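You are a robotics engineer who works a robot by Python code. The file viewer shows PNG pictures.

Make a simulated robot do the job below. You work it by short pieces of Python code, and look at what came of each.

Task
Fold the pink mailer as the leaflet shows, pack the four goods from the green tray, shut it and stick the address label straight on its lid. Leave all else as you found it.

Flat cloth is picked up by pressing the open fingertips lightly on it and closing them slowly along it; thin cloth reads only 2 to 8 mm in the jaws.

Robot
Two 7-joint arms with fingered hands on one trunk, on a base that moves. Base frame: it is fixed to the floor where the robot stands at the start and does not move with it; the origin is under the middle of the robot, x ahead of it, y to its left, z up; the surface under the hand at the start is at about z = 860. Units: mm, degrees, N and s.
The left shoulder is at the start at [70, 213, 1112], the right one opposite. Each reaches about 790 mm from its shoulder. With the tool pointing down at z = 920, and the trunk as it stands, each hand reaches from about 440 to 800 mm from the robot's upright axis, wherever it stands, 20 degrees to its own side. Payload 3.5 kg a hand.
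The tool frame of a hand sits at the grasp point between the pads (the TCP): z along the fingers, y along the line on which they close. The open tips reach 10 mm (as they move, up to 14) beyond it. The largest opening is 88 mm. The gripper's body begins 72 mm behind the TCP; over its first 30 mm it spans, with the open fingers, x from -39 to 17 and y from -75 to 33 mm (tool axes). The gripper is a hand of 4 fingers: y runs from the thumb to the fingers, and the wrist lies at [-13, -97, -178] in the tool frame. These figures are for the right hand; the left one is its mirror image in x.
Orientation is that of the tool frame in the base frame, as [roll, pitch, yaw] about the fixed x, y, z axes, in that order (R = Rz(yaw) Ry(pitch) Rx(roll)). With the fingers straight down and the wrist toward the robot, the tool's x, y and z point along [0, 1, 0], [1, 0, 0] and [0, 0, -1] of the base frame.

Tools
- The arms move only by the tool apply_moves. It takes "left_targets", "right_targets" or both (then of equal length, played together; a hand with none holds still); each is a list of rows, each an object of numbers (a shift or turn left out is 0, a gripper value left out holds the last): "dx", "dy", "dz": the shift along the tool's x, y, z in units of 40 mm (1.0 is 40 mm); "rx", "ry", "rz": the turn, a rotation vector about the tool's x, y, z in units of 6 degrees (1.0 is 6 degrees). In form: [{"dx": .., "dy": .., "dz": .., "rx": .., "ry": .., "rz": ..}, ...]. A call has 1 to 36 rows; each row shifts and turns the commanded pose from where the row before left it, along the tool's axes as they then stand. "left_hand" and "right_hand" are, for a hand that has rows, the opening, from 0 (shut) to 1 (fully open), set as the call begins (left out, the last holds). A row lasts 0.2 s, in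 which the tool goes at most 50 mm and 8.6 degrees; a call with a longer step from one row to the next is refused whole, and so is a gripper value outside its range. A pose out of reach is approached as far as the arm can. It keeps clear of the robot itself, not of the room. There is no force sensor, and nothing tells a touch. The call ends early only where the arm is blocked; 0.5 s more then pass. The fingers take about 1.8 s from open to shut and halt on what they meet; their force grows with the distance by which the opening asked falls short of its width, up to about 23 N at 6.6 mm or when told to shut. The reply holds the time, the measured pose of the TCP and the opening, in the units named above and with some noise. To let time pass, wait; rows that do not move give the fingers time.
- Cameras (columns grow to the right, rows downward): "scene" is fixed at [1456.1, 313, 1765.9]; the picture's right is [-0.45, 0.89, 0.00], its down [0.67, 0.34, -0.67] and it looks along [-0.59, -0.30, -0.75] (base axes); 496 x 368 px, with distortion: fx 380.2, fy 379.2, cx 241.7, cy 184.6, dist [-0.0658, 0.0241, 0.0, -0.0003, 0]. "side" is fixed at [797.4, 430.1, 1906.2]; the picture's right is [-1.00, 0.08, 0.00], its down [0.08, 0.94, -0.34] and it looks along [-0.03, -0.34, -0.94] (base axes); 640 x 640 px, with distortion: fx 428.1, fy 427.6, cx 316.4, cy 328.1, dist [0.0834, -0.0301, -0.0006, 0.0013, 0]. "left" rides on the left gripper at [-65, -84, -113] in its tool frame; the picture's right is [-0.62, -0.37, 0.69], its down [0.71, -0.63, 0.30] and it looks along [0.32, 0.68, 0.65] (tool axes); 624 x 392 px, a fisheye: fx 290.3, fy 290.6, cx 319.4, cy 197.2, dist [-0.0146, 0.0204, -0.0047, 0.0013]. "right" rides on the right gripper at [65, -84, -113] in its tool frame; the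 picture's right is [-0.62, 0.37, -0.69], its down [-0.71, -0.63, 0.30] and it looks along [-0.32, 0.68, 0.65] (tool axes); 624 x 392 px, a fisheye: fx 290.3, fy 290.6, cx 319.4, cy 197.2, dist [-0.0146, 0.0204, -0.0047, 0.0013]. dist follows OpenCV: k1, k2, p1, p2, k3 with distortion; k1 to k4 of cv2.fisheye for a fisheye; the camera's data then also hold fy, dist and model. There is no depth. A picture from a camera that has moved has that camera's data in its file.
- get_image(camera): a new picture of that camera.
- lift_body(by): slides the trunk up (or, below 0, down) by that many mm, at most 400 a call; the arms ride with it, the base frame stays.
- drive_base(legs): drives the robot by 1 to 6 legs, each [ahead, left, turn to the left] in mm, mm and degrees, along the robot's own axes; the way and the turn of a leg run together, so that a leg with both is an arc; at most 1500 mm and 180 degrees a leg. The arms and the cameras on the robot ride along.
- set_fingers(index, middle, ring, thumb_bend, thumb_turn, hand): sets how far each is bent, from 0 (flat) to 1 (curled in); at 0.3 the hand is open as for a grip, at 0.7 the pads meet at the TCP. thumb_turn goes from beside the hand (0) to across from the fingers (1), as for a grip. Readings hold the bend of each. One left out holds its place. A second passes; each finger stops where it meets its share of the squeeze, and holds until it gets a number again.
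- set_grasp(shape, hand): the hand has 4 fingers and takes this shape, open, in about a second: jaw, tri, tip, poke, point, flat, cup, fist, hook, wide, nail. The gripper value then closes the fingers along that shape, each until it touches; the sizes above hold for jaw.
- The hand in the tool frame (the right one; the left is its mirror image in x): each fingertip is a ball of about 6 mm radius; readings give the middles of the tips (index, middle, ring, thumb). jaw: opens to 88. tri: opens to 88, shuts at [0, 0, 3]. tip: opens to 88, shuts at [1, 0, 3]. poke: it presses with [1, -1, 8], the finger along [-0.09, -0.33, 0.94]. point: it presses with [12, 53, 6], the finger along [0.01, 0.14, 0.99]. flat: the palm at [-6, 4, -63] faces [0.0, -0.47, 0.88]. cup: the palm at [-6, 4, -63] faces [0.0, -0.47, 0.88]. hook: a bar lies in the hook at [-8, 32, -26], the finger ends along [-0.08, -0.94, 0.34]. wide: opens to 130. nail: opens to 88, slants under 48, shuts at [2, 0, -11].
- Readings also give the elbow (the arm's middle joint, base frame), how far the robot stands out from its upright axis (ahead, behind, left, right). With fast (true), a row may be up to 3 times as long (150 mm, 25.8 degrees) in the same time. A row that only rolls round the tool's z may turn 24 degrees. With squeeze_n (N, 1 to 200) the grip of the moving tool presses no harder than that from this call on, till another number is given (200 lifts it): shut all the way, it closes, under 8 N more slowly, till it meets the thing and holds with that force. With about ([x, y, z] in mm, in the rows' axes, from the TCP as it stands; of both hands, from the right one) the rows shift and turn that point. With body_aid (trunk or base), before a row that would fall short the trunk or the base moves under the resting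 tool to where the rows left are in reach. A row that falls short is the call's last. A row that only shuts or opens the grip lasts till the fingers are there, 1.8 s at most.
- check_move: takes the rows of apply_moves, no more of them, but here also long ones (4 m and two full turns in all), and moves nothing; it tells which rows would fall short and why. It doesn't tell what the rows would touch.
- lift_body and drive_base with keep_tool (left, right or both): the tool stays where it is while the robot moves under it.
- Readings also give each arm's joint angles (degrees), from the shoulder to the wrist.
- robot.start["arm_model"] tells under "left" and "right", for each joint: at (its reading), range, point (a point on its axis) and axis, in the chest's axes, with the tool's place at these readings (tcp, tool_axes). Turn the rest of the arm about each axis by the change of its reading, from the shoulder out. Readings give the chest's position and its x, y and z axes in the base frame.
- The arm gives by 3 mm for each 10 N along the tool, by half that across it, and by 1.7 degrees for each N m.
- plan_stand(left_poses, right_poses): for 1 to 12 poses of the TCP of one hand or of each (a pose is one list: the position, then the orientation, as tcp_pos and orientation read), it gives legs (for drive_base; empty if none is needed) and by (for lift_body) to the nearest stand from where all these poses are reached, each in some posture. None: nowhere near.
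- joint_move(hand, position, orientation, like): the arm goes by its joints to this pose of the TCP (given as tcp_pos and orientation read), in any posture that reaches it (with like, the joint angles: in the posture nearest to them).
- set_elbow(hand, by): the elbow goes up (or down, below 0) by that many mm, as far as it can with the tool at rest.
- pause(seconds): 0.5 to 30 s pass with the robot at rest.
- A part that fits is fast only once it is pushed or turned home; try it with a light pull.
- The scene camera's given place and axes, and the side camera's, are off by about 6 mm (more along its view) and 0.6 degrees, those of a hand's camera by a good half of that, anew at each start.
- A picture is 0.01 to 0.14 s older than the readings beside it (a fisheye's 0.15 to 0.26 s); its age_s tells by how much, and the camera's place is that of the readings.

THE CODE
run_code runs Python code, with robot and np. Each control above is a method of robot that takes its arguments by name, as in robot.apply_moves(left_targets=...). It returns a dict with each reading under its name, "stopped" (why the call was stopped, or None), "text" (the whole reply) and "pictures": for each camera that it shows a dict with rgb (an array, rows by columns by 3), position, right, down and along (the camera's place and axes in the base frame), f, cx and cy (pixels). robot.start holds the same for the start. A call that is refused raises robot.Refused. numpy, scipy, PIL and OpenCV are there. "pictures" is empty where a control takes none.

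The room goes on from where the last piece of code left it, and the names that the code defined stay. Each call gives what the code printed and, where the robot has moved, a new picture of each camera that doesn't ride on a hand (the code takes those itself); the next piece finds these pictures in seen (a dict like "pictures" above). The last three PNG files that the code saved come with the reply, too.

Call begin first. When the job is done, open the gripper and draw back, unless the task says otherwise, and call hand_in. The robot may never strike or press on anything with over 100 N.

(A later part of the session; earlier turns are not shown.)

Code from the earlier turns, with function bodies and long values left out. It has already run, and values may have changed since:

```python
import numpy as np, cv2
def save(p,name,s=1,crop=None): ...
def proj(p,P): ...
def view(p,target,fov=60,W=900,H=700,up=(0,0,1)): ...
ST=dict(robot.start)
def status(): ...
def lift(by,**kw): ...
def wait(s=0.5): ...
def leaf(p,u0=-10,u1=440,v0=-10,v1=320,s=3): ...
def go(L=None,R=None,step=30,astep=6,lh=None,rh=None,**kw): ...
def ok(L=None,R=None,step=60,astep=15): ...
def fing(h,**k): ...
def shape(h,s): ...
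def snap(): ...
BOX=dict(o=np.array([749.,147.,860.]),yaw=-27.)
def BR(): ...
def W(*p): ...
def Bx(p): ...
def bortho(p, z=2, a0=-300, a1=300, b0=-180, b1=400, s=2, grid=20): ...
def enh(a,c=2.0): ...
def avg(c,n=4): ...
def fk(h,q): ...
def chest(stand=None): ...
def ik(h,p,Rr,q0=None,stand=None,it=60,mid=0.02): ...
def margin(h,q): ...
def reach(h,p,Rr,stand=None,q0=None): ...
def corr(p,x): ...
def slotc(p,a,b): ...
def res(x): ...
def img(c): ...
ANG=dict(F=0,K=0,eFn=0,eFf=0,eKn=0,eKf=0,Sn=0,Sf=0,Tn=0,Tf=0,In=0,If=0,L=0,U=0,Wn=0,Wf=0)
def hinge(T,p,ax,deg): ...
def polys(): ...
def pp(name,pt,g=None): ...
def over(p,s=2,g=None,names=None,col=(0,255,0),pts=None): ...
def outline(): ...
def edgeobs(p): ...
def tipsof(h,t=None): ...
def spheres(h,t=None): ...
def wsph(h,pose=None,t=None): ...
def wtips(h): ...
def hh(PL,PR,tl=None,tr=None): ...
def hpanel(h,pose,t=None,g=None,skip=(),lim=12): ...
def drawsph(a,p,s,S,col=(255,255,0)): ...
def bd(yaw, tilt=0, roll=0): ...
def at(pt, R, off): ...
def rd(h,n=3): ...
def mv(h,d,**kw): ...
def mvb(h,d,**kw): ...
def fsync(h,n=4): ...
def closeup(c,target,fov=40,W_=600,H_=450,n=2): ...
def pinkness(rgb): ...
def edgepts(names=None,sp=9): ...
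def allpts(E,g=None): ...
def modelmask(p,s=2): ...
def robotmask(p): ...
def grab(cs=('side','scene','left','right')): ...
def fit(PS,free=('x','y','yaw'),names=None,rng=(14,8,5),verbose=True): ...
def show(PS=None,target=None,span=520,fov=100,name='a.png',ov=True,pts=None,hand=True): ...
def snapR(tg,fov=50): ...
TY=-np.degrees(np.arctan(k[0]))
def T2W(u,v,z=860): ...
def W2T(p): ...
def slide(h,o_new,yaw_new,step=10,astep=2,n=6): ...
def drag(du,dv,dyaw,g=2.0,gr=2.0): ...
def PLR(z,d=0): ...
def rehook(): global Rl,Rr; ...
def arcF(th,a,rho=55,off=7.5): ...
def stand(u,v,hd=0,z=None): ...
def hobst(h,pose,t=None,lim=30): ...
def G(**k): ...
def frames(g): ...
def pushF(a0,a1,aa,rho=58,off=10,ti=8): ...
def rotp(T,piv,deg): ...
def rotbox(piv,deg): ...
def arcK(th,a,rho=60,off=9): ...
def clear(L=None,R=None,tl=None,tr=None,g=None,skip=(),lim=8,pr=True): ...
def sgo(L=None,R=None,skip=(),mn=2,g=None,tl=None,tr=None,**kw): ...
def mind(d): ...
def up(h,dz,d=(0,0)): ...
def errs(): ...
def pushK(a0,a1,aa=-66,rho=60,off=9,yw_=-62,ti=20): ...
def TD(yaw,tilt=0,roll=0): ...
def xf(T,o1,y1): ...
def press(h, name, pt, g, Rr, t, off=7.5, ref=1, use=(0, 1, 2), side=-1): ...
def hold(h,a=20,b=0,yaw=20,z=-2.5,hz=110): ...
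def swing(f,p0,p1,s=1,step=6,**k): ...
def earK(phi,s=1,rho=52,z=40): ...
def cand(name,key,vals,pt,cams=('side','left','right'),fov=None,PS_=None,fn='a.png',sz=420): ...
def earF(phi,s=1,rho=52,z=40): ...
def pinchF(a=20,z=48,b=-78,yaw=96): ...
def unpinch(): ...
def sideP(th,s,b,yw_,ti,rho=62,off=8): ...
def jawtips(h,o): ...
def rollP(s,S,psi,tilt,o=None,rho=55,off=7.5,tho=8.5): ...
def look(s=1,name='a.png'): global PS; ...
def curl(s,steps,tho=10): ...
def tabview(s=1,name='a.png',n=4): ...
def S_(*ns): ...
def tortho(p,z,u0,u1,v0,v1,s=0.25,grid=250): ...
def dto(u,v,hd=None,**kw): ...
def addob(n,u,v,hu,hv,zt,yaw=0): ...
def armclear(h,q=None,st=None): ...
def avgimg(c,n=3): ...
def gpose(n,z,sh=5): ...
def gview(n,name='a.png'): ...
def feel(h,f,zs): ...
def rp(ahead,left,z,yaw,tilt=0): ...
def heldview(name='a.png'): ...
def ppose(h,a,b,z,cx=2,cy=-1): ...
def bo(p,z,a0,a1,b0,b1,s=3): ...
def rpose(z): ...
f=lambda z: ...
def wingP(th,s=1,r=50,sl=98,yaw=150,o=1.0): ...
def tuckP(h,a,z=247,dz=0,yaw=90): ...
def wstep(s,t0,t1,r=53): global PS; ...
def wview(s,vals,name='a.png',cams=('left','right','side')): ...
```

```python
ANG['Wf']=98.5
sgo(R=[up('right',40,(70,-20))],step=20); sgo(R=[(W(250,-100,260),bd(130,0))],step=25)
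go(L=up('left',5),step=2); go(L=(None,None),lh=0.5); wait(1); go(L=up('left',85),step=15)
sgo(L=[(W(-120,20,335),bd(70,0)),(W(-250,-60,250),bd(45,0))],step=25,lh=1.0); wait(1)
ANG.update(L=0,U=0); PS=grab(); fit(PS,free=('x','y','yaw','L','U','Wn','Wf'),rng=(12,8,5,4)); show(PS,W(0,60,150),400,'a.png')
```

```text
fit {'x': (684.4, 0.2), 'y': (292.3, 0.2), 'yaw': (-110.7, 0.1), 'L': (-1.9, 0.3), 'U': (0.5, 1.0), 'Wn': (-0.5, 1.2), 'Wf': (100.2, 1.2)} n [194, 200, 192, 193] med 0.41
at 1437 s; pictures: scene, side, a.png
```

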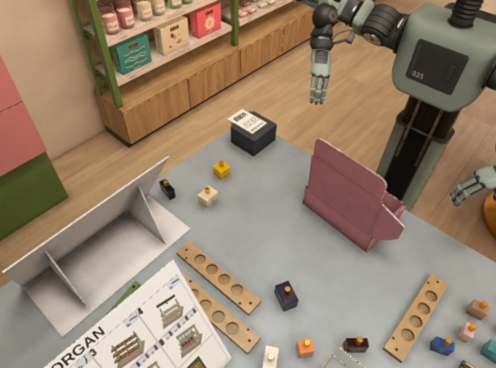

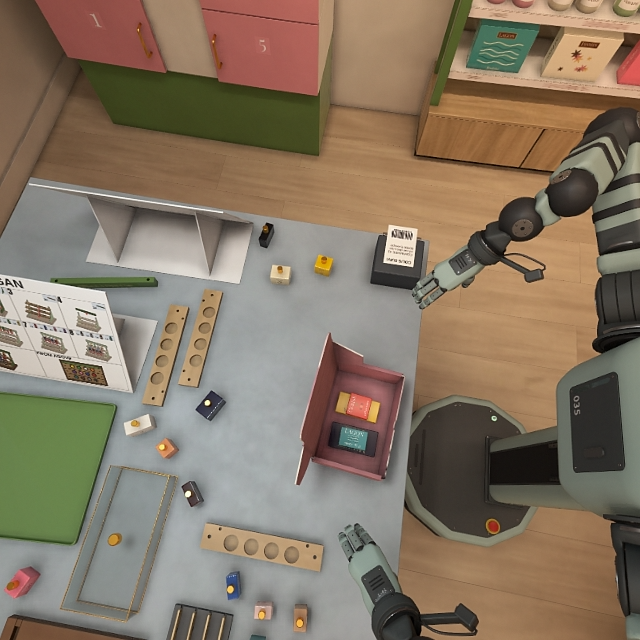

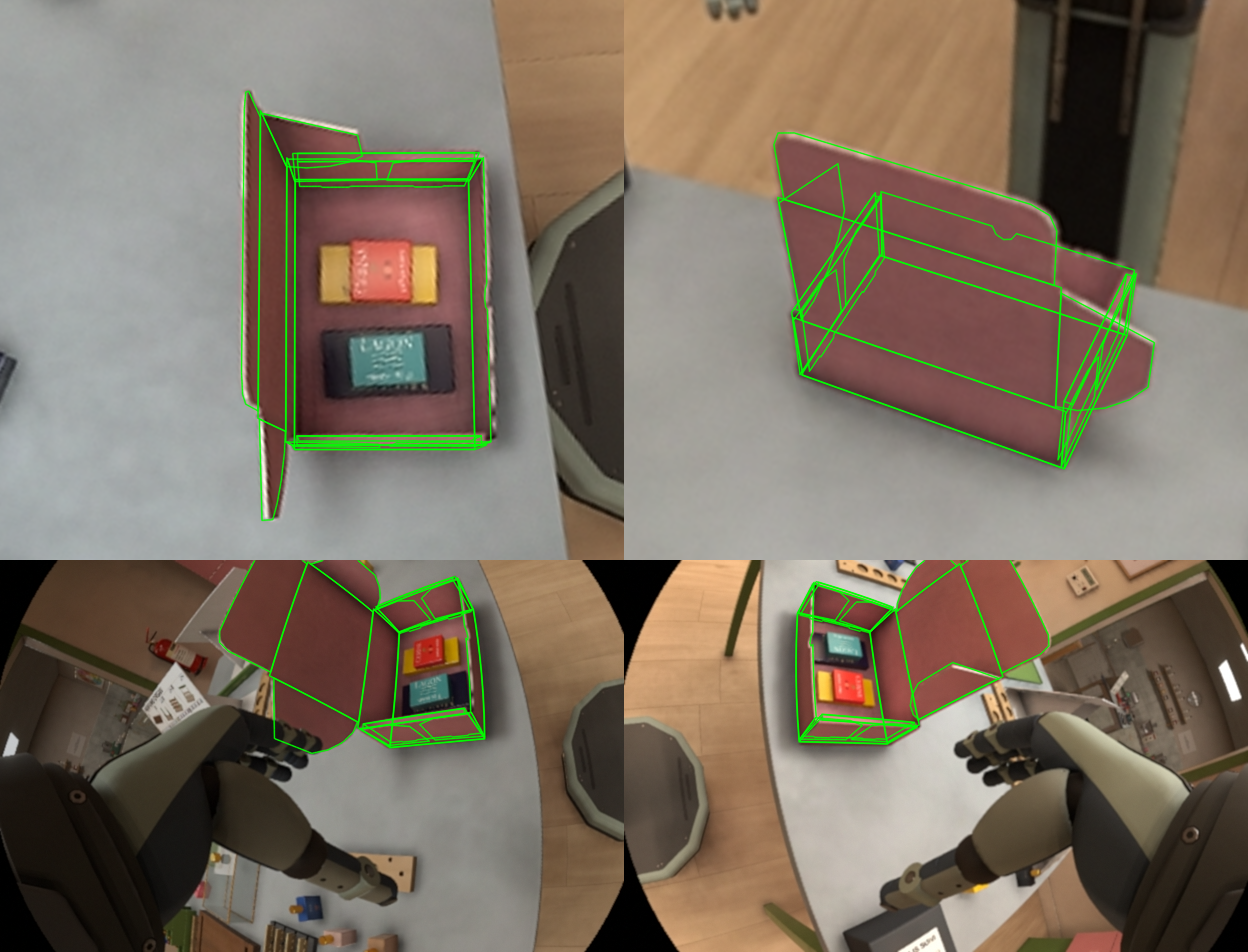

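```python
ANG.update(Wn=0,U=0,L=-1.7)
print([round(reach('right',*tuckP('right',-35,dz=dz,yaw=92),None,ST['right_joint angles'])[0]) for dz in (0,78)])
sgo(R=[(W(120,10,335),bd(110,0)),tuckP('right',-35,dz=78,yaw=92)],step=25,rh=0.5); wait()
sgo(R=[tuckP('right',-35,yaw=92)],step=12); wait(); print(errs())
go(R=(None,None),rh=0,squeeze_n=200); wait(1); print(ST['right_finger_gap'],np.array(ST['right_fingertips']))
go(R=up('right',-6.5),step=2); wait(); print(errs())
PS=grab(); fit(PS,free=('x','y','yaw','L','U'),rng=(8,5,4))
P=wingP(-18,-1)
sgo(L=[(P[0]+BR()@np.array([-45,15,70.]),P[1]),(P[0]+BR()@np.array([-25,10,0.]),P[1])],step=25); go(L=P,step=10); wait()
wstep(-1,-18,45,50)
```

```text
[17, 15]
{'left': [1.5, 0.9, -0.9], 'right': [2.3, 1.5, -1.6]}
0.2 [[  4.2   2.8   3.9]
 [-10.1   2.    3.6]
 [-22.5   2.6   1.1]
 [ -0.1  -6.8   3.5]]
{'left': [1.0, 1.0, -0.9], 'right': [2.9, 0.3, 3.5]}
fit {'x': (685.9, 0.2), 'y': (293.7, 0.2), 'yaw': (-112.0, 0.1), 'L': (-1.1, 0.3), 'U': (0.2, 1.0)} n [158, 190, 182, 64] med 0.45
{'left': [1.6, 0.5, -0.5], 'right': [2.6, 0.5, 3.2]}
fit {'x': (686.7, 0.2), 'y': (294.0, 0.2), 'yaw': (-111.8, 0.1), 'L': (-0.4, 0.3), 'U': (-1.2, 1.1), 'Wn': (44.0, 0.9)} n [162, 175, 145, 57] med 0.49
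at 1459 s; pictures: scene, side, a.png
```

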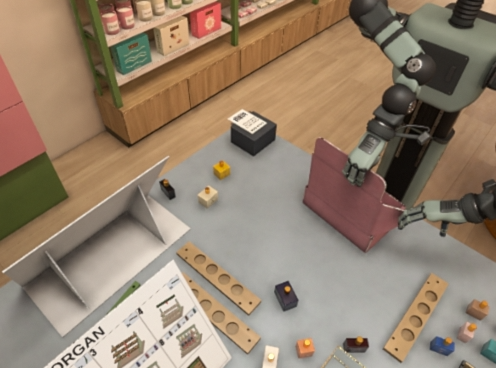

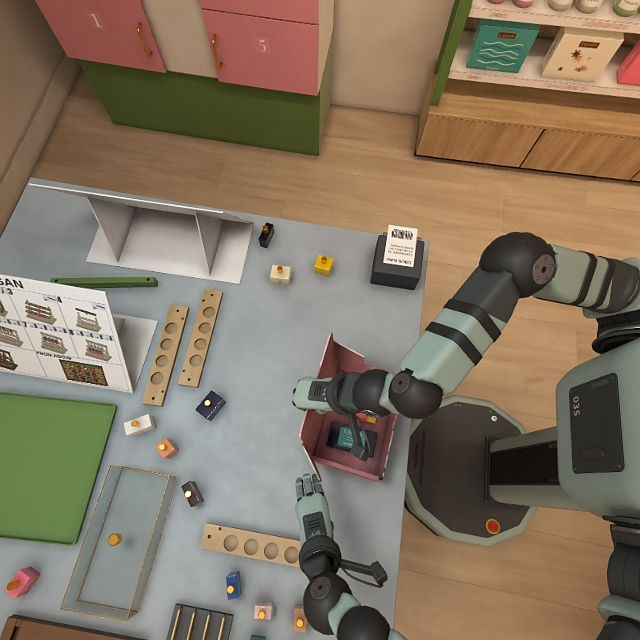

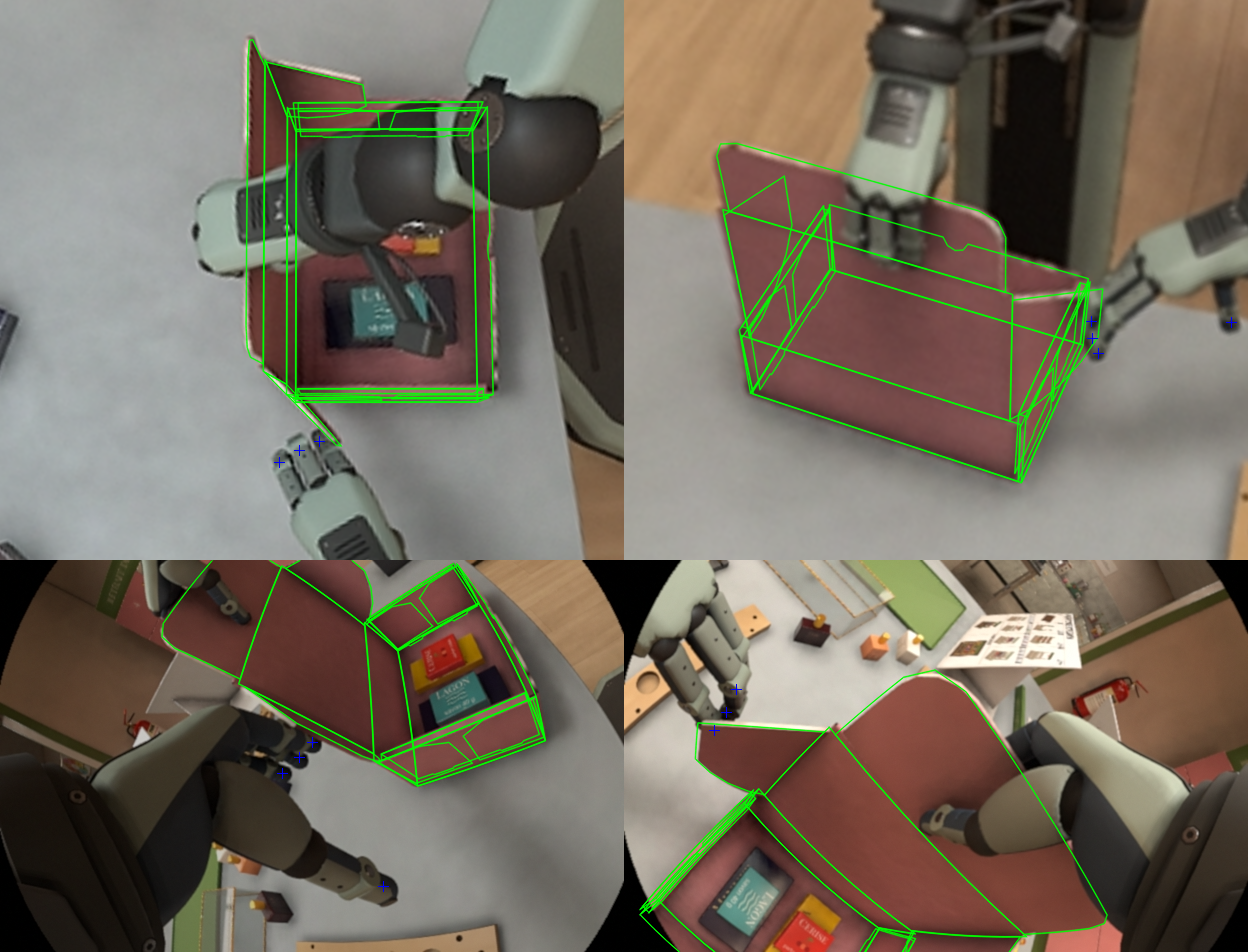

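```python
swing(wingP,45,95,-1,step=6,r=48); swing(wingP,95,127,-1,step=6,r=48); wait(0.5); ANG['Wn']=127; print(errs())
wview(-1,(120,130,140),'b.png',('right','left','side'))
swing(wingP,127,65,-1,step=8,r=48); wait(2); ANG['Wn']=90
wview(-1,(80,90,100),'a.png',('right','left','side'))
```

```text
{'left': [1.2, 0.8, 0.5], 'right': [2.9, 0.4, 3.1]}
at 1471 s; pictures: scene, side, b.png, a.png
```

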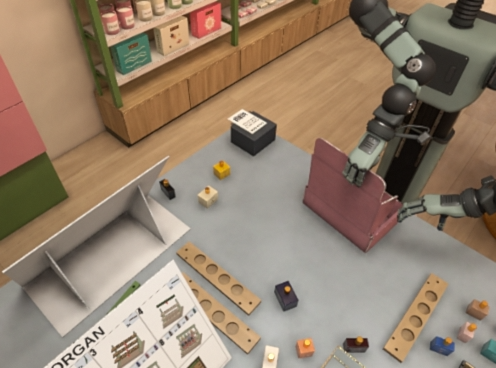

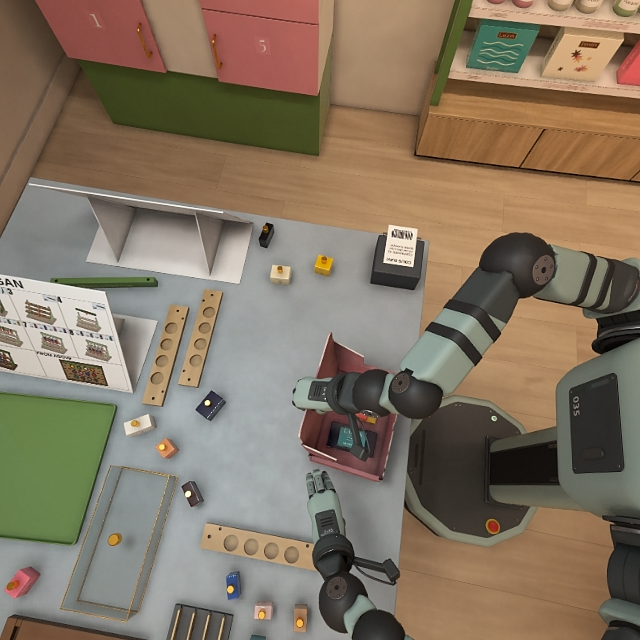

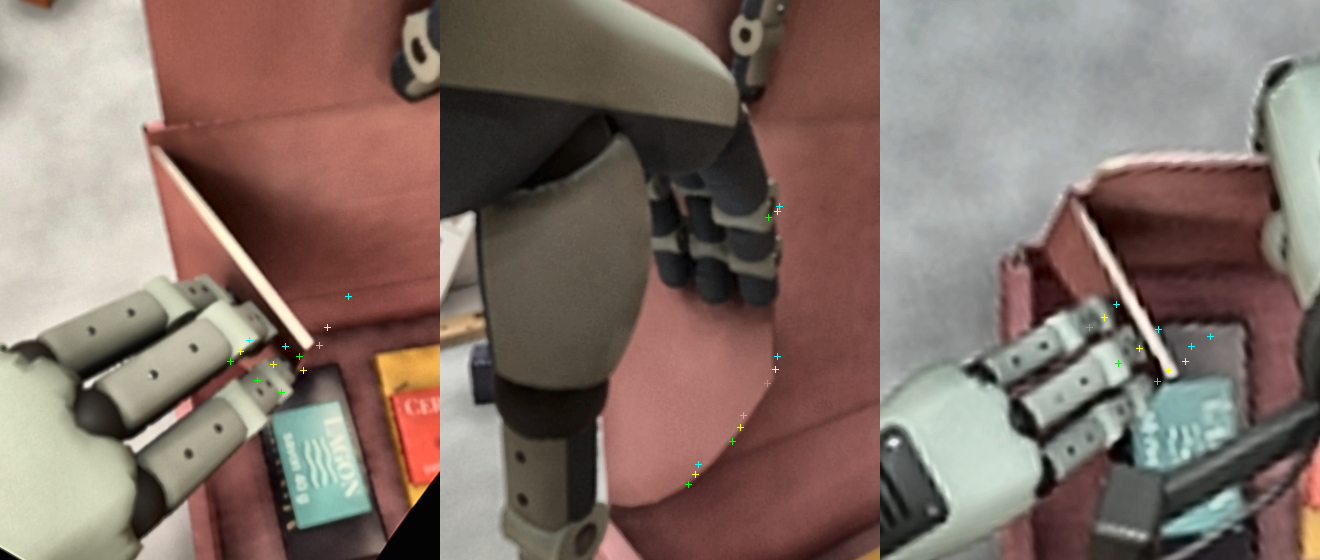

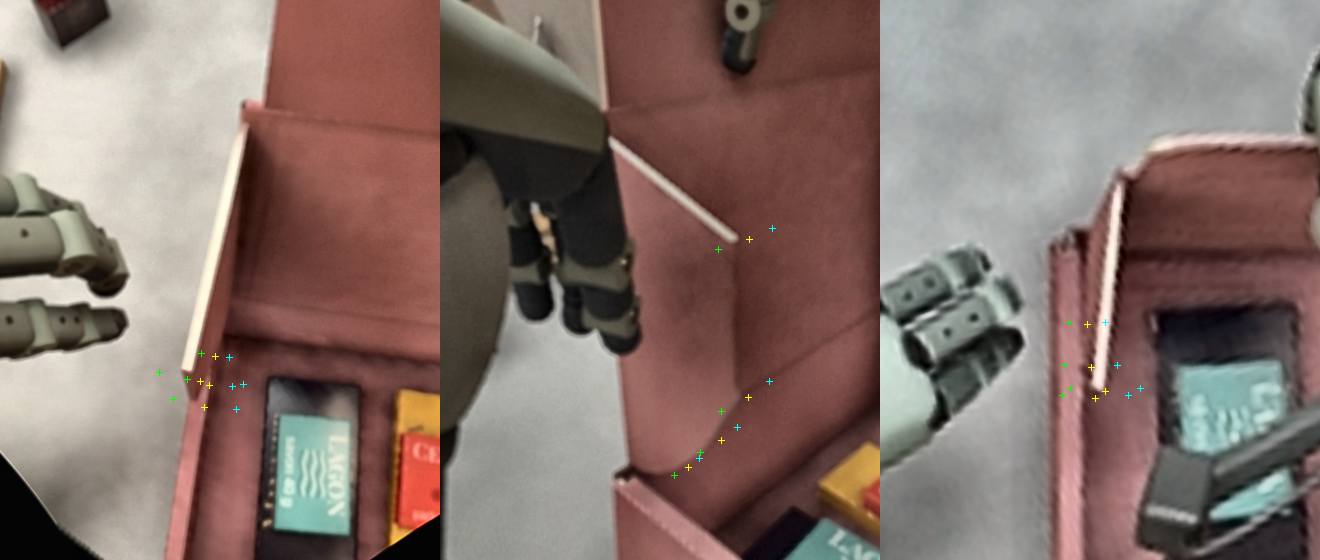

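```python
swing(wingP,65,129,-1,step=6,r=48); wait(0.5); print(errs())
swing(wingP,129,65,-1,step=8,r=48); wait(2); ANG['Wn']=90
wview(-1,(80,90,100),'a.png',('right','left','side'))
```

```text
{'left': [0.7, -0.0, -0.3], 'right': [3.8, 0.3, 3.5]}
at 1481 s; pictures: scene, side, a.png
```

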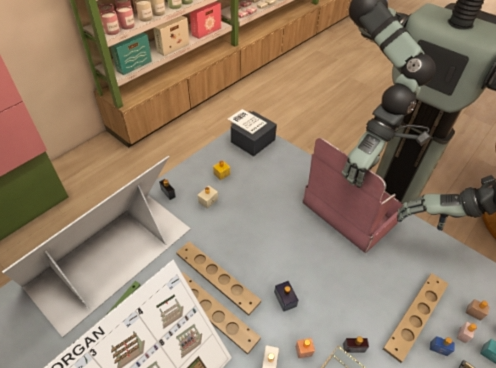

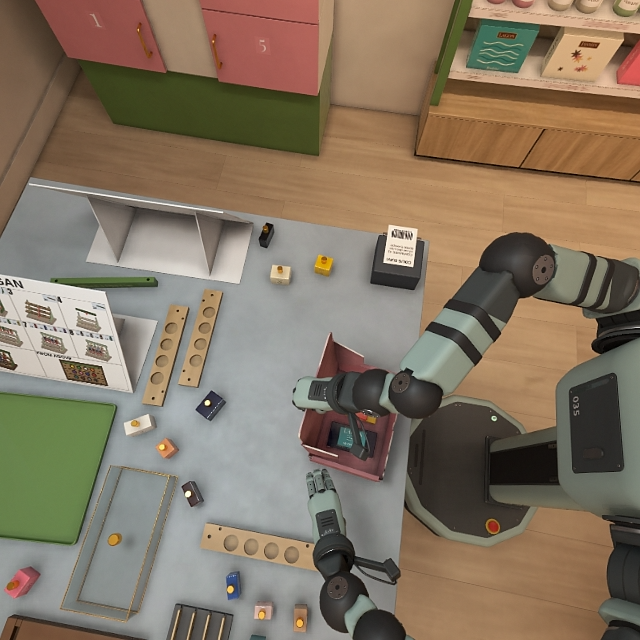

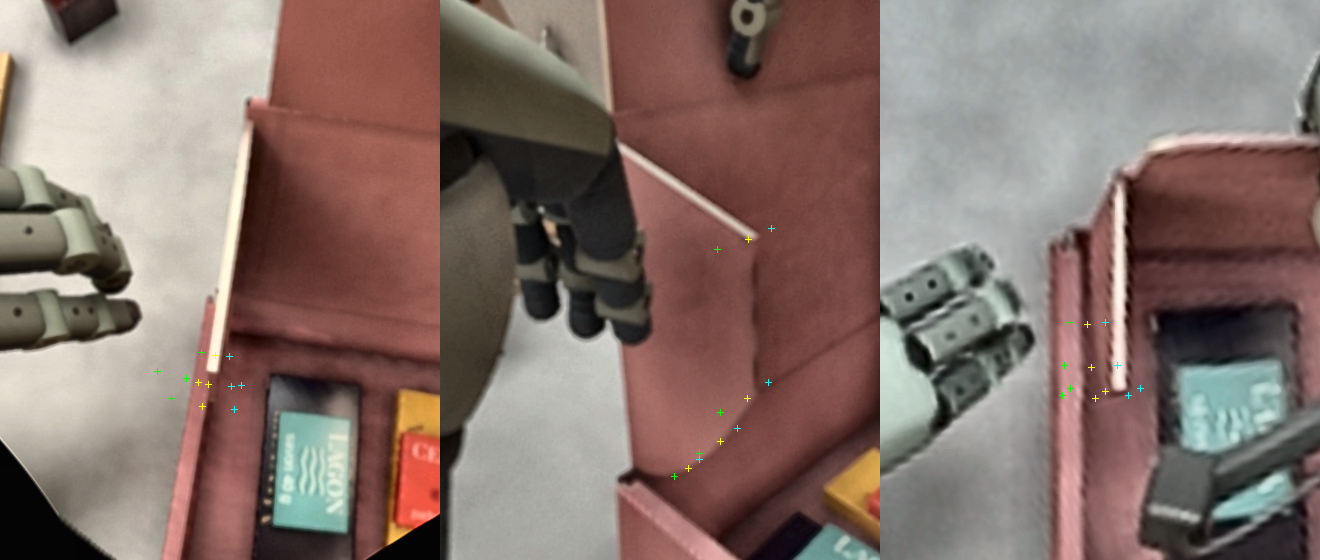

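```python
ANG['Wn']=93
sgo(L=[up('left',30,(-60,-20))],step=20); sgo(L=[(W(-270,-40,230),bd(35,0))],step=25)
go(R=up('right',5),step=2); go(R=(None,None),rh=0.4); wait(1); go(R=up('right',37),step=12); wait()
PS=grab(); fit(PS,free=('x','y','yaw','L','U','Wn','Wf'),rng=(8,5,4)); show(PS,W(0,60,150),400,'a.png')
def edgeP(L,U,ti,a=5,r=57,yaw=90):
    return at(pp('U',(a,299.5+r),G(L=L,U=U)),bd(yaw,ti),(0,0,3))
path=[(0,0,12),(4,10,18),(8,22,28),(12,36,40),(16,52,52),(19,68,65),(22,84,78),(23,92,85)]
bh=BOX['yaw']+90-TY; c=W2T(BOX['o'])
for du in (490,560,620):
  for cz in (1130,1230):
    u,v=c[0]-du*np.cos(np.radians(bh)),c[1]-du*np.sin(np.radians(bh))+60; st=stand(u,v,bh,cz); q=ST['right_joint angles']; out=[]
    for p in path:
        m,q=reach('right',*edgeP(*p),st,q); out.append(round(m))
    print(du,cz,out,q.round())
for p in path: print(p,Bx(edgeP(*p)[0]).round(),hpanel('right',edgeP(*p),jawtips('right',0),G(L=p[0],U=p[1]),lim=25),hobst('right',edgeP(*p)))
```

```text
fit {'x': (687.0, 0.3), 'y': (293.9, 0.2), 'yaw': (-112.1, 0.1), 'L': (-1.4, 0.3), 'U': (1.6, 1.1), 'Wn': (631.6, 0.8), 'Wf': (101.0, 2.2)} n [161, 206, 171, 91] med 0.49
490 1130 [22, 22, 20, 13, 2, -23, -44, -55] [155. -21.  37. 142.  82.  55.  78.]
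490 1230 [26, 25, 20, 6, -16, -40, -64, -76] [127. -21.  25. 123.  82.  69.  71.]
560 1130 [28, 28, 27, 22, 6, -13, -37, -49] [135. -21.  24. 117.  82.  67.  71.]
560 1230 [32, 32, 30, 18, -3, -27, -180, -185] [  74.  -21. -106.    4.  -82. -113.  170.]
620 1130 [14, 28, 31, 31, 25, 27, 9, 2] [109.   7.  40. 103.  36. 113.  -5.]
620 1230 [23, 31, 36, 37, 37, 19, 4, -9] [102. -10.  11.  93. -15. 113. -27.]
(0, 0, 12) [  5.  94. 284.] {'U': (-0.3, 26)} {}
(4, 10, 18) [  5.  70. 283.] {'U': (0.2, 8)} {}
(8, 22, 28) [  5.  44. 278.] {'U': (0.3, 8)} {}
(12, 36, 40) [  5.  19. 266.] {'U': (0.2, 35)} {}
(16, 52, 52) [  5.  -3. 248.] {'U': (-0.1, 35)} {}
(19, 68, 65) [  5. -16. 227.] {'U': (-0.3, 35)} {}
(22, 84, 78) [  5. -23. 206.] {'U': (-0.7, 35)} {}
(23, 92, 85) [  5. -23. 196.] {'U': (-0.8, 35)} {}
at 1489 s; pictures: scene, side, a.png
```

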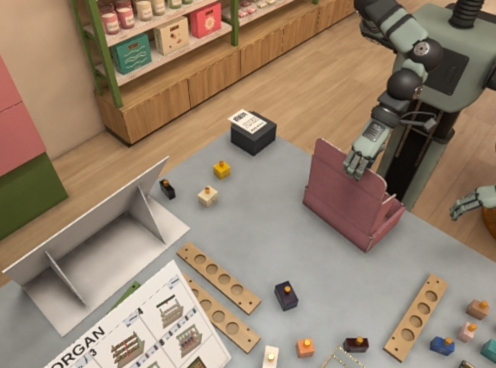

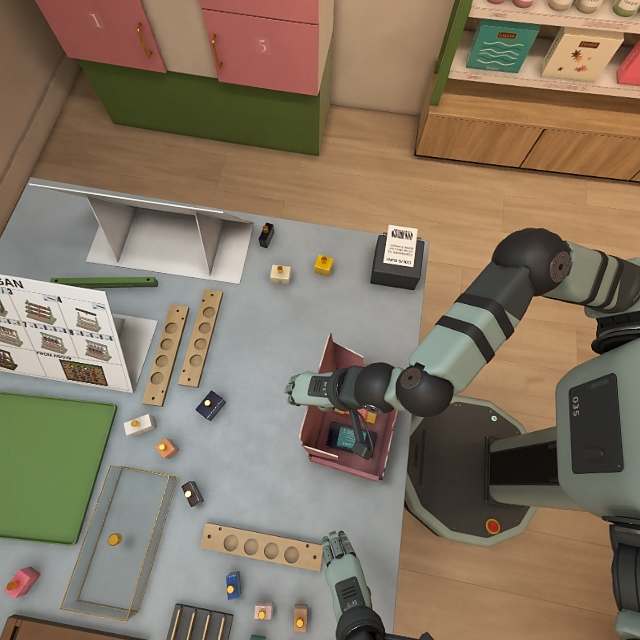

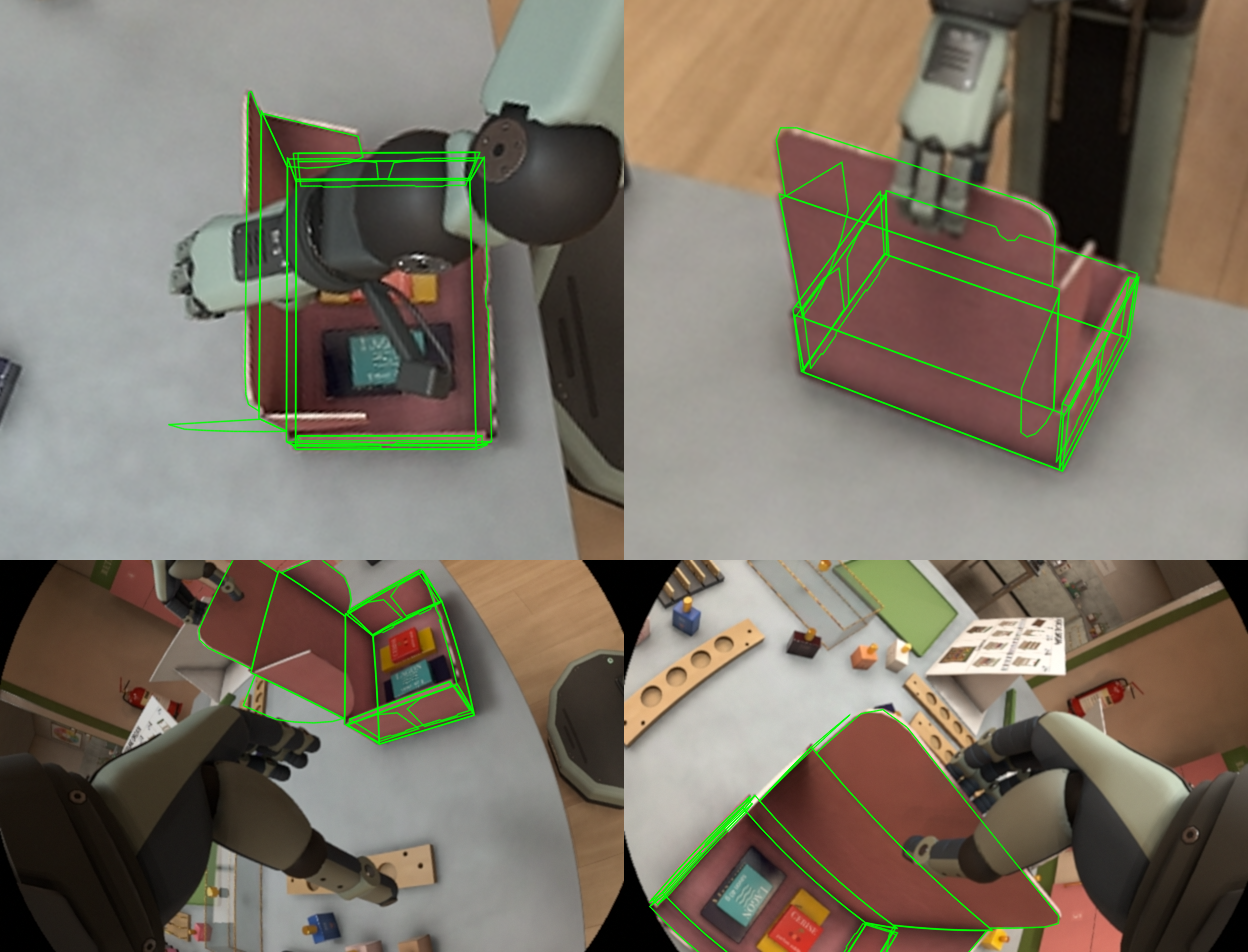

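```python
ANG.update(Wn=93,Wf=99,U=0,L=-1)
sgo(R=[up('right',45),(W(130,-30,330),bd(110,15))],step=20)
path=[(-1,0,12),(3,10,18),(7,22,28),(11,36,40),(14,52,52),(17,68,64),(19,82,74),(20,90,80)]
def backP(a=-15,z=62,gap=0,ti=20,ro=14):
    R_=bd(0,ti,ro); t=jawtips('left',0.9); return at((a,76+z*np.tan(np.radians(90-ANG['K']))+7.5+gap,z),R_,t[0])
def pushP(L,U,ti,a=0,r=52,yaw=95):
    return press('right','U',(a,299.5+r),G(L=L,U=U),bd(yaw,ti),jawtips('right',0),off=7.5,use=(0,1,2,3))
path2=[(0,55,5),(15,66,12),(30,76,22),(45,86,34),(58,98,45),(66,102,50),(73,98,50)]
for ro in (14,-14): print(ro,Bx(backP(ro=ro)[0]),Bx(backP(ro=ro)[0]+backP(ro=ro)[1]@np.array([13,-97,-178])))
for du,lat,dh,cz in ((620,60,0,1130),(620,120,0,1130),(650,120,0,1100),(620,120,0,1060),(650,150,0,1060),(560,60,-10,1130),(520,60,-10,1130)):
    u,v=c[0]-du*np.cos(np.radians(bh)),c[1]-du*np.sin(np.radians(bh))+lat; st=stand(u,v,bh+dh,cz); q=ST['right_joint angles']; out=[];o2=[]
    for p in path:
        m,q=reach('right',*edgeP(*p),st,q); out.append(round(m))
    q1=q; q=ST['right_joint angles']
    for p in path2:
        m,q=reach('right',*pushP(*p),st,q); o2.append(round(m))
    print(du,lat,dh,cz,out,q1.round(),o2,round(reach('left',*backP(ro=14),st,ST['left_joint angles'])[0]),round(reach('left',*backP(ro=-14),st,ST['left_joint angles'])[0]))
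```

```text
14 [-58.1  92.7  47.6] [-207.3  148.4  173.8]
-14 [-59.   91.5  49.9] [-210.2   61.1  181.9]
620 60 0 1130 [12, 23, 26, 28, 28, 30, 16, 9] [113.   9.  42. 106.  35. 106.  -8.] [19, 23, 25, 22, 8, 25, 23] -354 -37
620 120 0 1130 [22, 27, 32, 37, 32, 28, 19, 12] [123.   0.  13. 110.  -5. 103. -18.] [28, 26, 30, 21, 19, 21, 21] -318 -66
650 120 0 1100 [-10, 14, 17, 22, 26, 33, 28, 19] [123.   6.  25. 104.  27.  96.   1.] [16, 22, 28, 29, 23, 24, 25] -269 -195
620 120 0 1060 [14, 28, 32, 34, 36, 28, 28, 19] [134.   6.  18. 114.  -0.  96. -20.] [17, 15, 21, 23, 16, 16, 16] -433 -83
650 150 0 1060 [-46, 18, 20, 18, 20, 26, 30, 25] [133.   4.  12. 107.   4.  90.  -9.] [9, 6, 9, 13, 21, 21, 21] -493 -291
560 60 -10 1130 [10, 21, 28, 27, 15, 23, 11, 4] [109.   2.  52. 110.  40. 111. -10.] [15, 27, 26, 18, -4, -13, -16] -28 55
520 60 -10 1130 [19, 25, 27, 21, 6, -13, -31, -97] [142. -21.  30. 137.  82.  72. 170.] [22, 26, 24, 12, -12, -22, -24] 33 61
at 1493 s; pictures: scene, side
```

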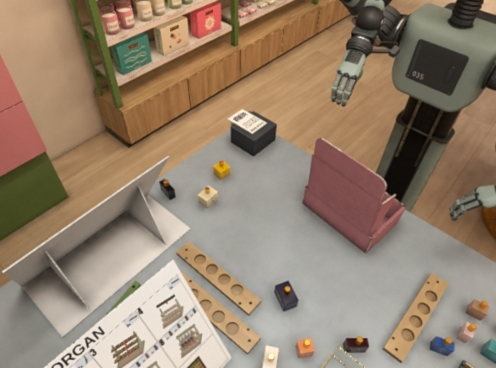

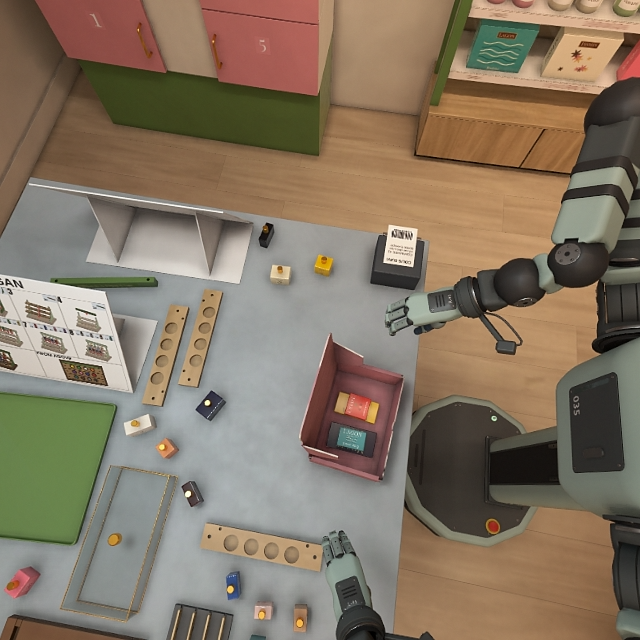

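```python
du,lat=620,110; u,v=c[0]-du*np.cos(np.radians(bh)),c[1]-du*np.sin(np.radians(bh))+lat; print(u,v,bh)
dto(u,v,bh); 
sgo(L=[rp(480,260,1150,-35)],R=[(W(60,-60,400),bd(100,15))],step=25); lift(1130-ST['chest position'][2]); status()
E0=edgeP(*path[0])
sgo(R=[(E0[0]+[0,0,45],E0[1])],step=20); sgo(R=[E0],step=10); wait(); print(errs())
print(ok(R=[edgeP(*p) for p in path[1:]]))
PS=grab(); fit(PS,free=('x','y','yaw','L'),rng=(6,4)); show(PS,W(0,60,180),400,'a.png',pts=wtips('right'))
```

```text
-27.265592626610328 648.3762139714589 -7.150483398786838
base [145.3, 632.6, -21.8]
  table uv [-22.8 648.7] -6.9 None
left [ 687.1  694.6 1053.2] [179.9  -0.1  33. ] gap 86.6 err [0. 0. 0.] j [143  63  55 111  57 -17 -71] elb [ 478 1000 1246]
right [ 606.9  261.6 1161.9] [165.2  -0.1  78. ] gap 34.2 err [0. 0. 0.] j [142  40  65 101  59   0 -36] elb [ 212  192 1321]
base [145.3, 632.5, -21.8] chest [143.6, 633.0, 1132.9] t 1499.4
{'left': [0.7, 0.8, -2.1], 'right': [0.2, -0.9, 1.3]}
True
fit {'x': (687.4, 0.3), 'y': (293.9, 0.2), 'yaw': (-111.9, 0.1), 'L': (-1.0, 0.2)} n [165, 212, 126, 40] med 0.43
at 1505 s; pictures: scene, side, a.png
```

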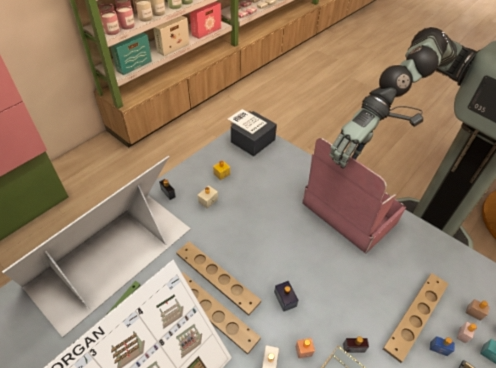

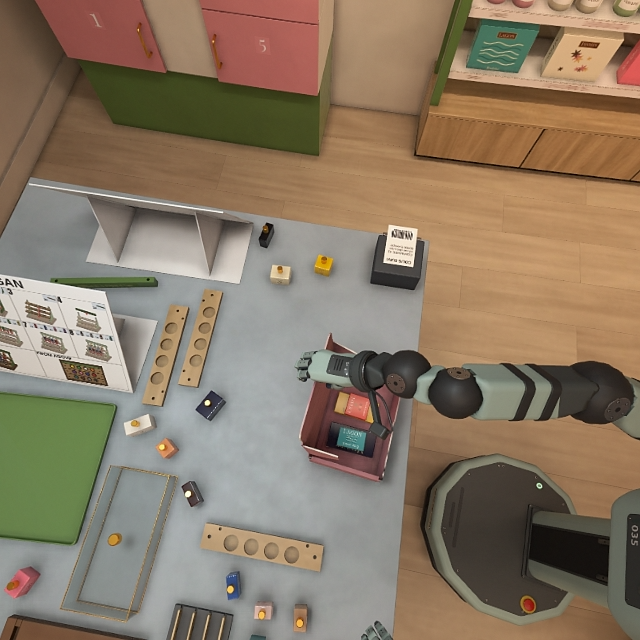

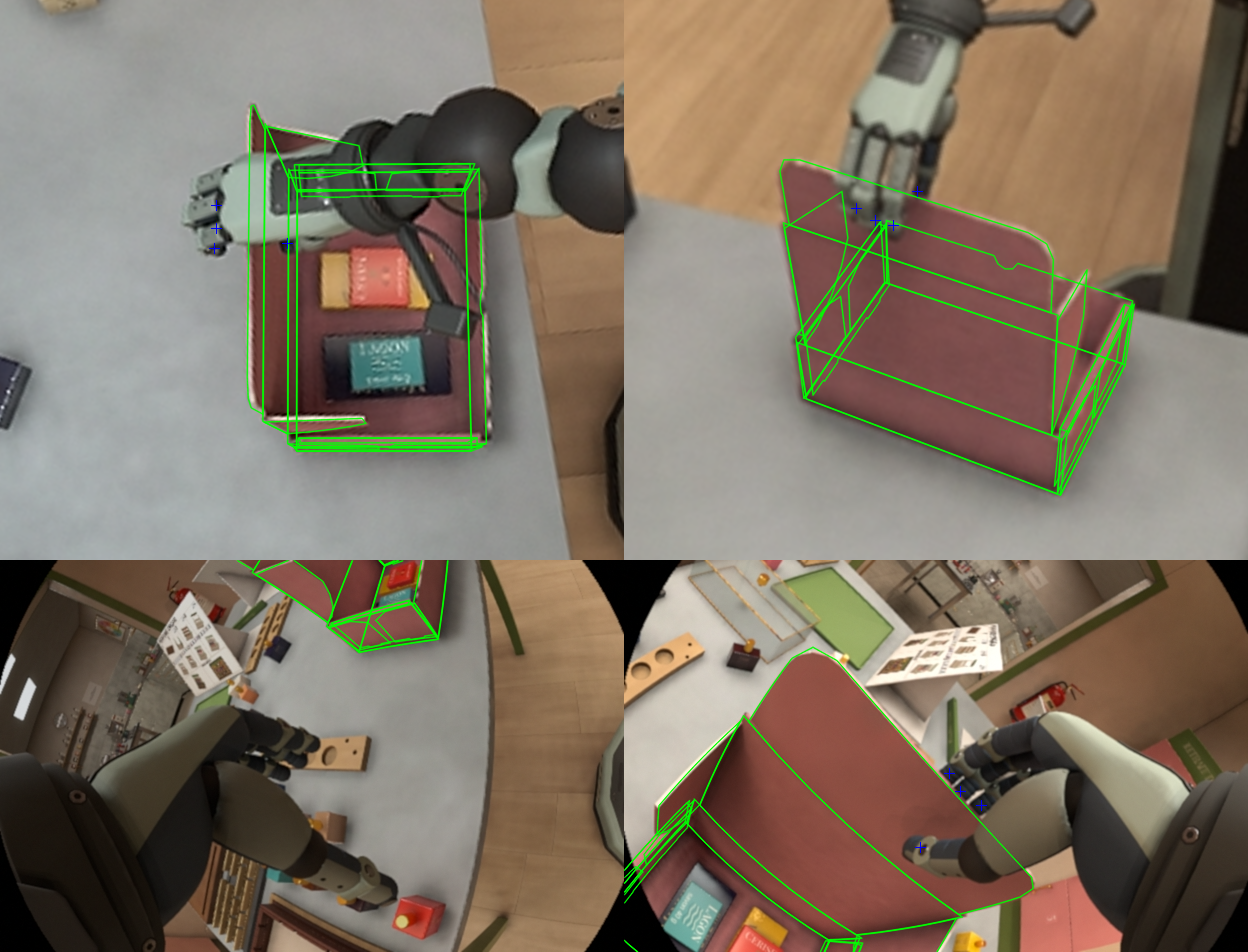

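```python
sgo(L=[(W(-240,20,150),bd(55,15))],step=25)
go(R=(None,None),rh=0,squeeze_n=200); wait(1); print(ST['right_finger_gap'],np.array(ST['right_fingertips']))
def estep(ps,free=('x','y','yaw','L','U')):
    global PS
    go(R=[edgeP(*p) for p in ps],step=5,astep=3); wait(); ANG.update(L=ps[-1][0],U=ps[-1][1]); print(errs(),ST['right_finger_gap'])
    PS=grab(); fit(PS,free=free,rng=(14,9,6,4)); show(PS,W(0,40,170),400,'a.png',pts=wtips('right'))
estep(path[1:4])
```

```text
0.2 [[  4.3   2.9   2.8]
 [-10.6   3.4   2.2]
 [-23.3   4.3  -0.1]
 [ -0.3  -5.9   2.1]]
{'left': [-0.0, 0.2, -3.1], 'right': [-3.0, 0.4, 4.6]} 0.2
fit {'x': (690.9, 0.3), 'y': (294.4, 0.2), 'yaw': (-112.9, 0.2), 'L': (20.6, 0.3), 'U': (6.1, 1.1)} n [233, 220, 146, 38] med 0.63
at 1515 s; pictures: scene, side, a.png
```

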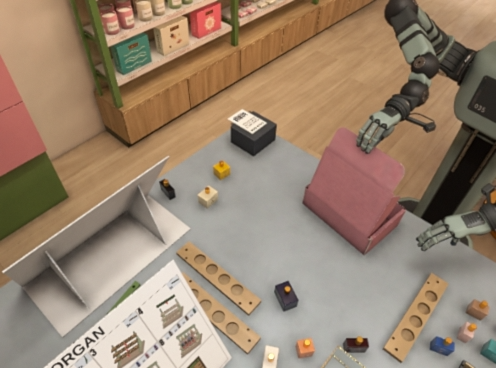

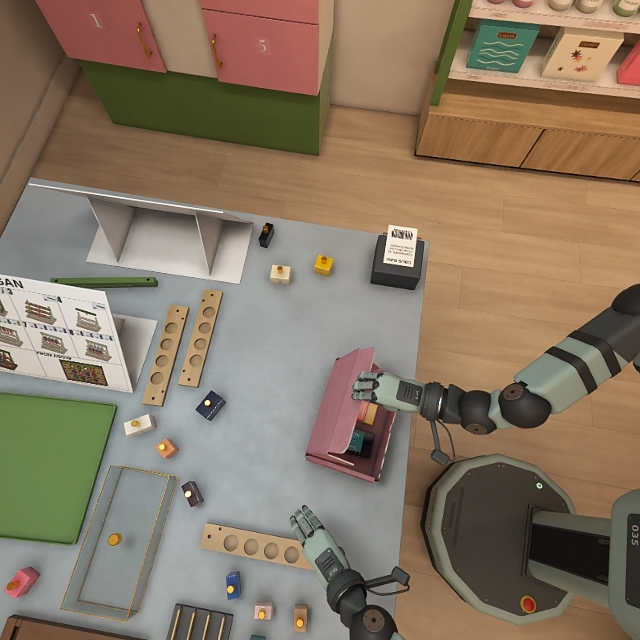

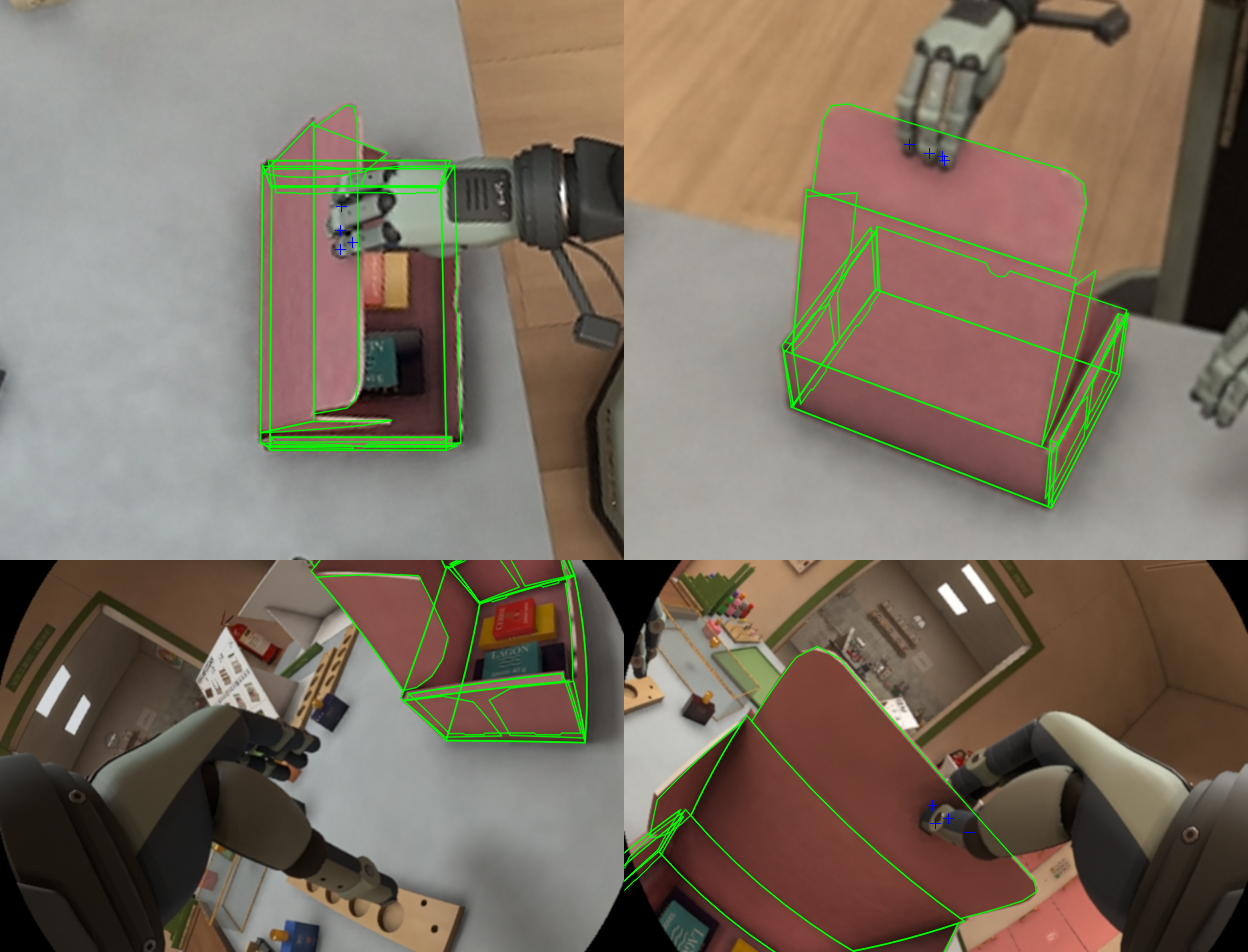

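```python
estep([(9,34,46),(4,36,52),(1,40,57)])
```

```text
{'left': [2.0, 0.2, -1.8], 'right': [-3.1, -0.4, 0.3]} 0.2
fit {'x': (704.4, 0.2), 'y': (290.6, 0.2), 'yaw': (-114.6, 0.1), 'L': (7.0, 0.2), 'U': (31.4, 0.9)} n [307, 214, 137, 23] med 0.55
at 1518 s; pictures: scene, side, a.png
```

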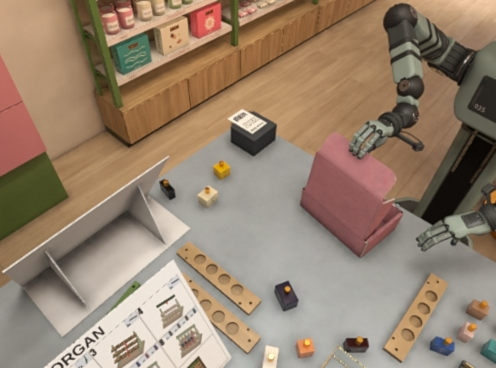

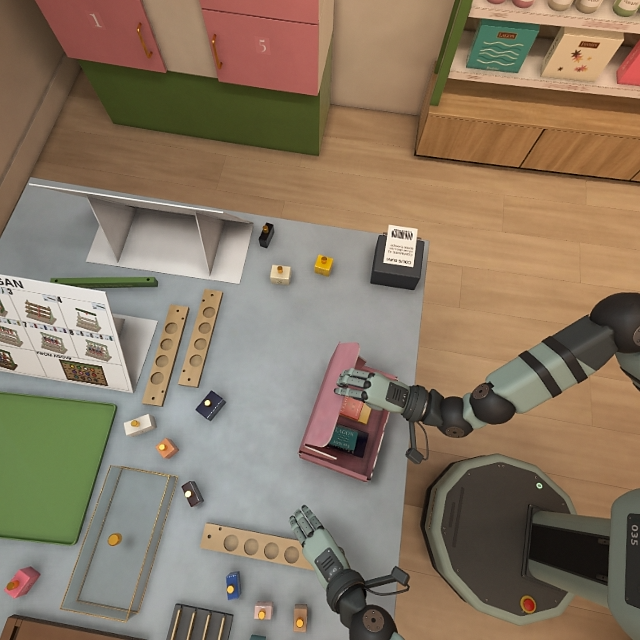

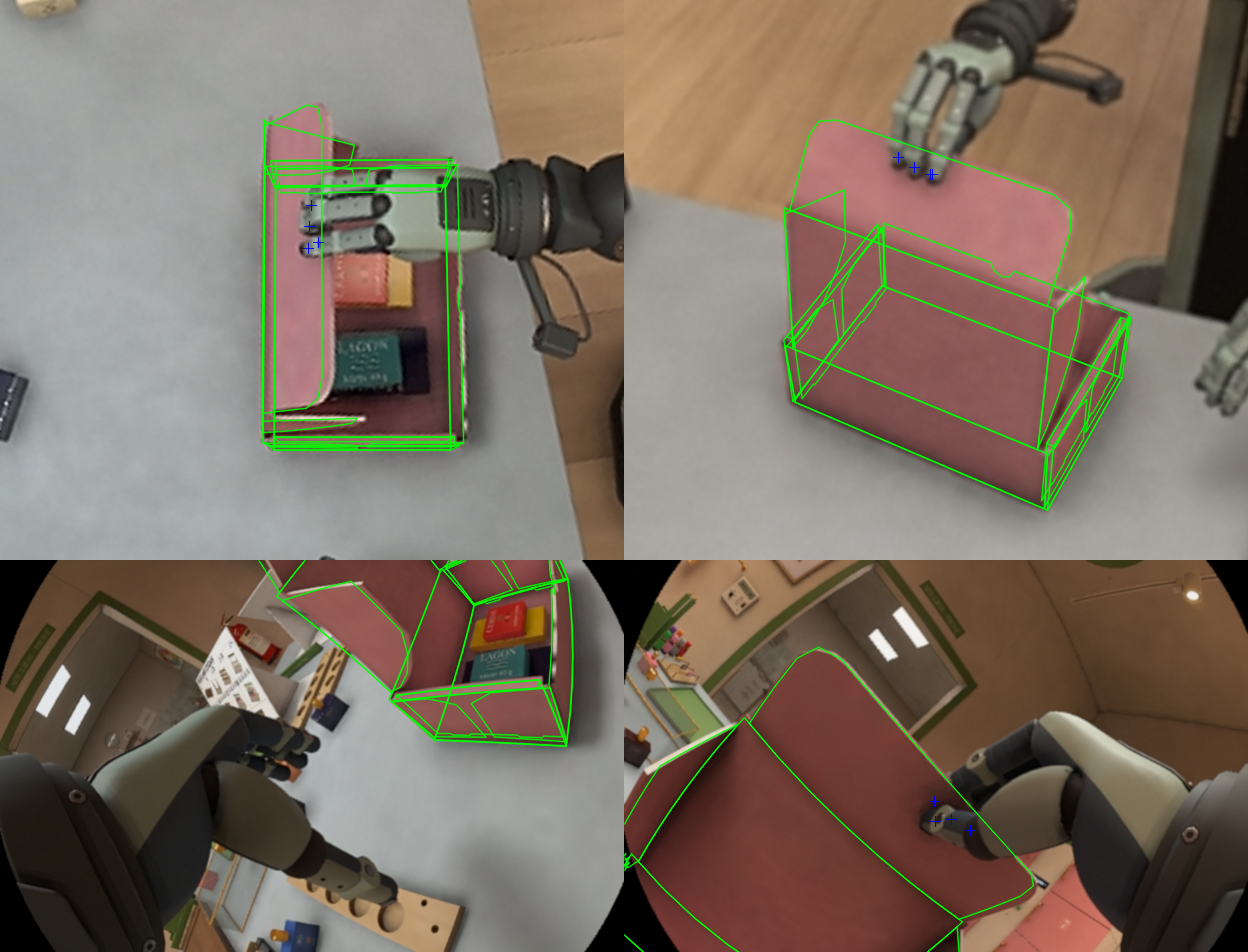

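```python
estep([(3,48,60),(2,56,64),(1,64,68)],free=('x','y','yaw','L','U','K'))
print(Bx(wtips('right')))
```

```text
{'left': [0.2, 0.8, -2.0], 'right': [-3.0, -1.0, 3.5]} 0.2
fit {'x': (704.1, 0.2), 'y': (289.6, 0.2), 'yaw': (-114.4, 0.1), 'L': (5.7, 0.8), 'U': (56.2, 0.7), 'K': (85.5, 0.5)} n [240, 210, 149, 28] med 0.44
[[  1.7  37.5 257.3]
 [ 14.5  37.1 258.8]
 [ 30.5  36.6 260.6]
 [  6.5  33.3 250. ]]
at 1520 s; pictures: scene, side, a.png
```

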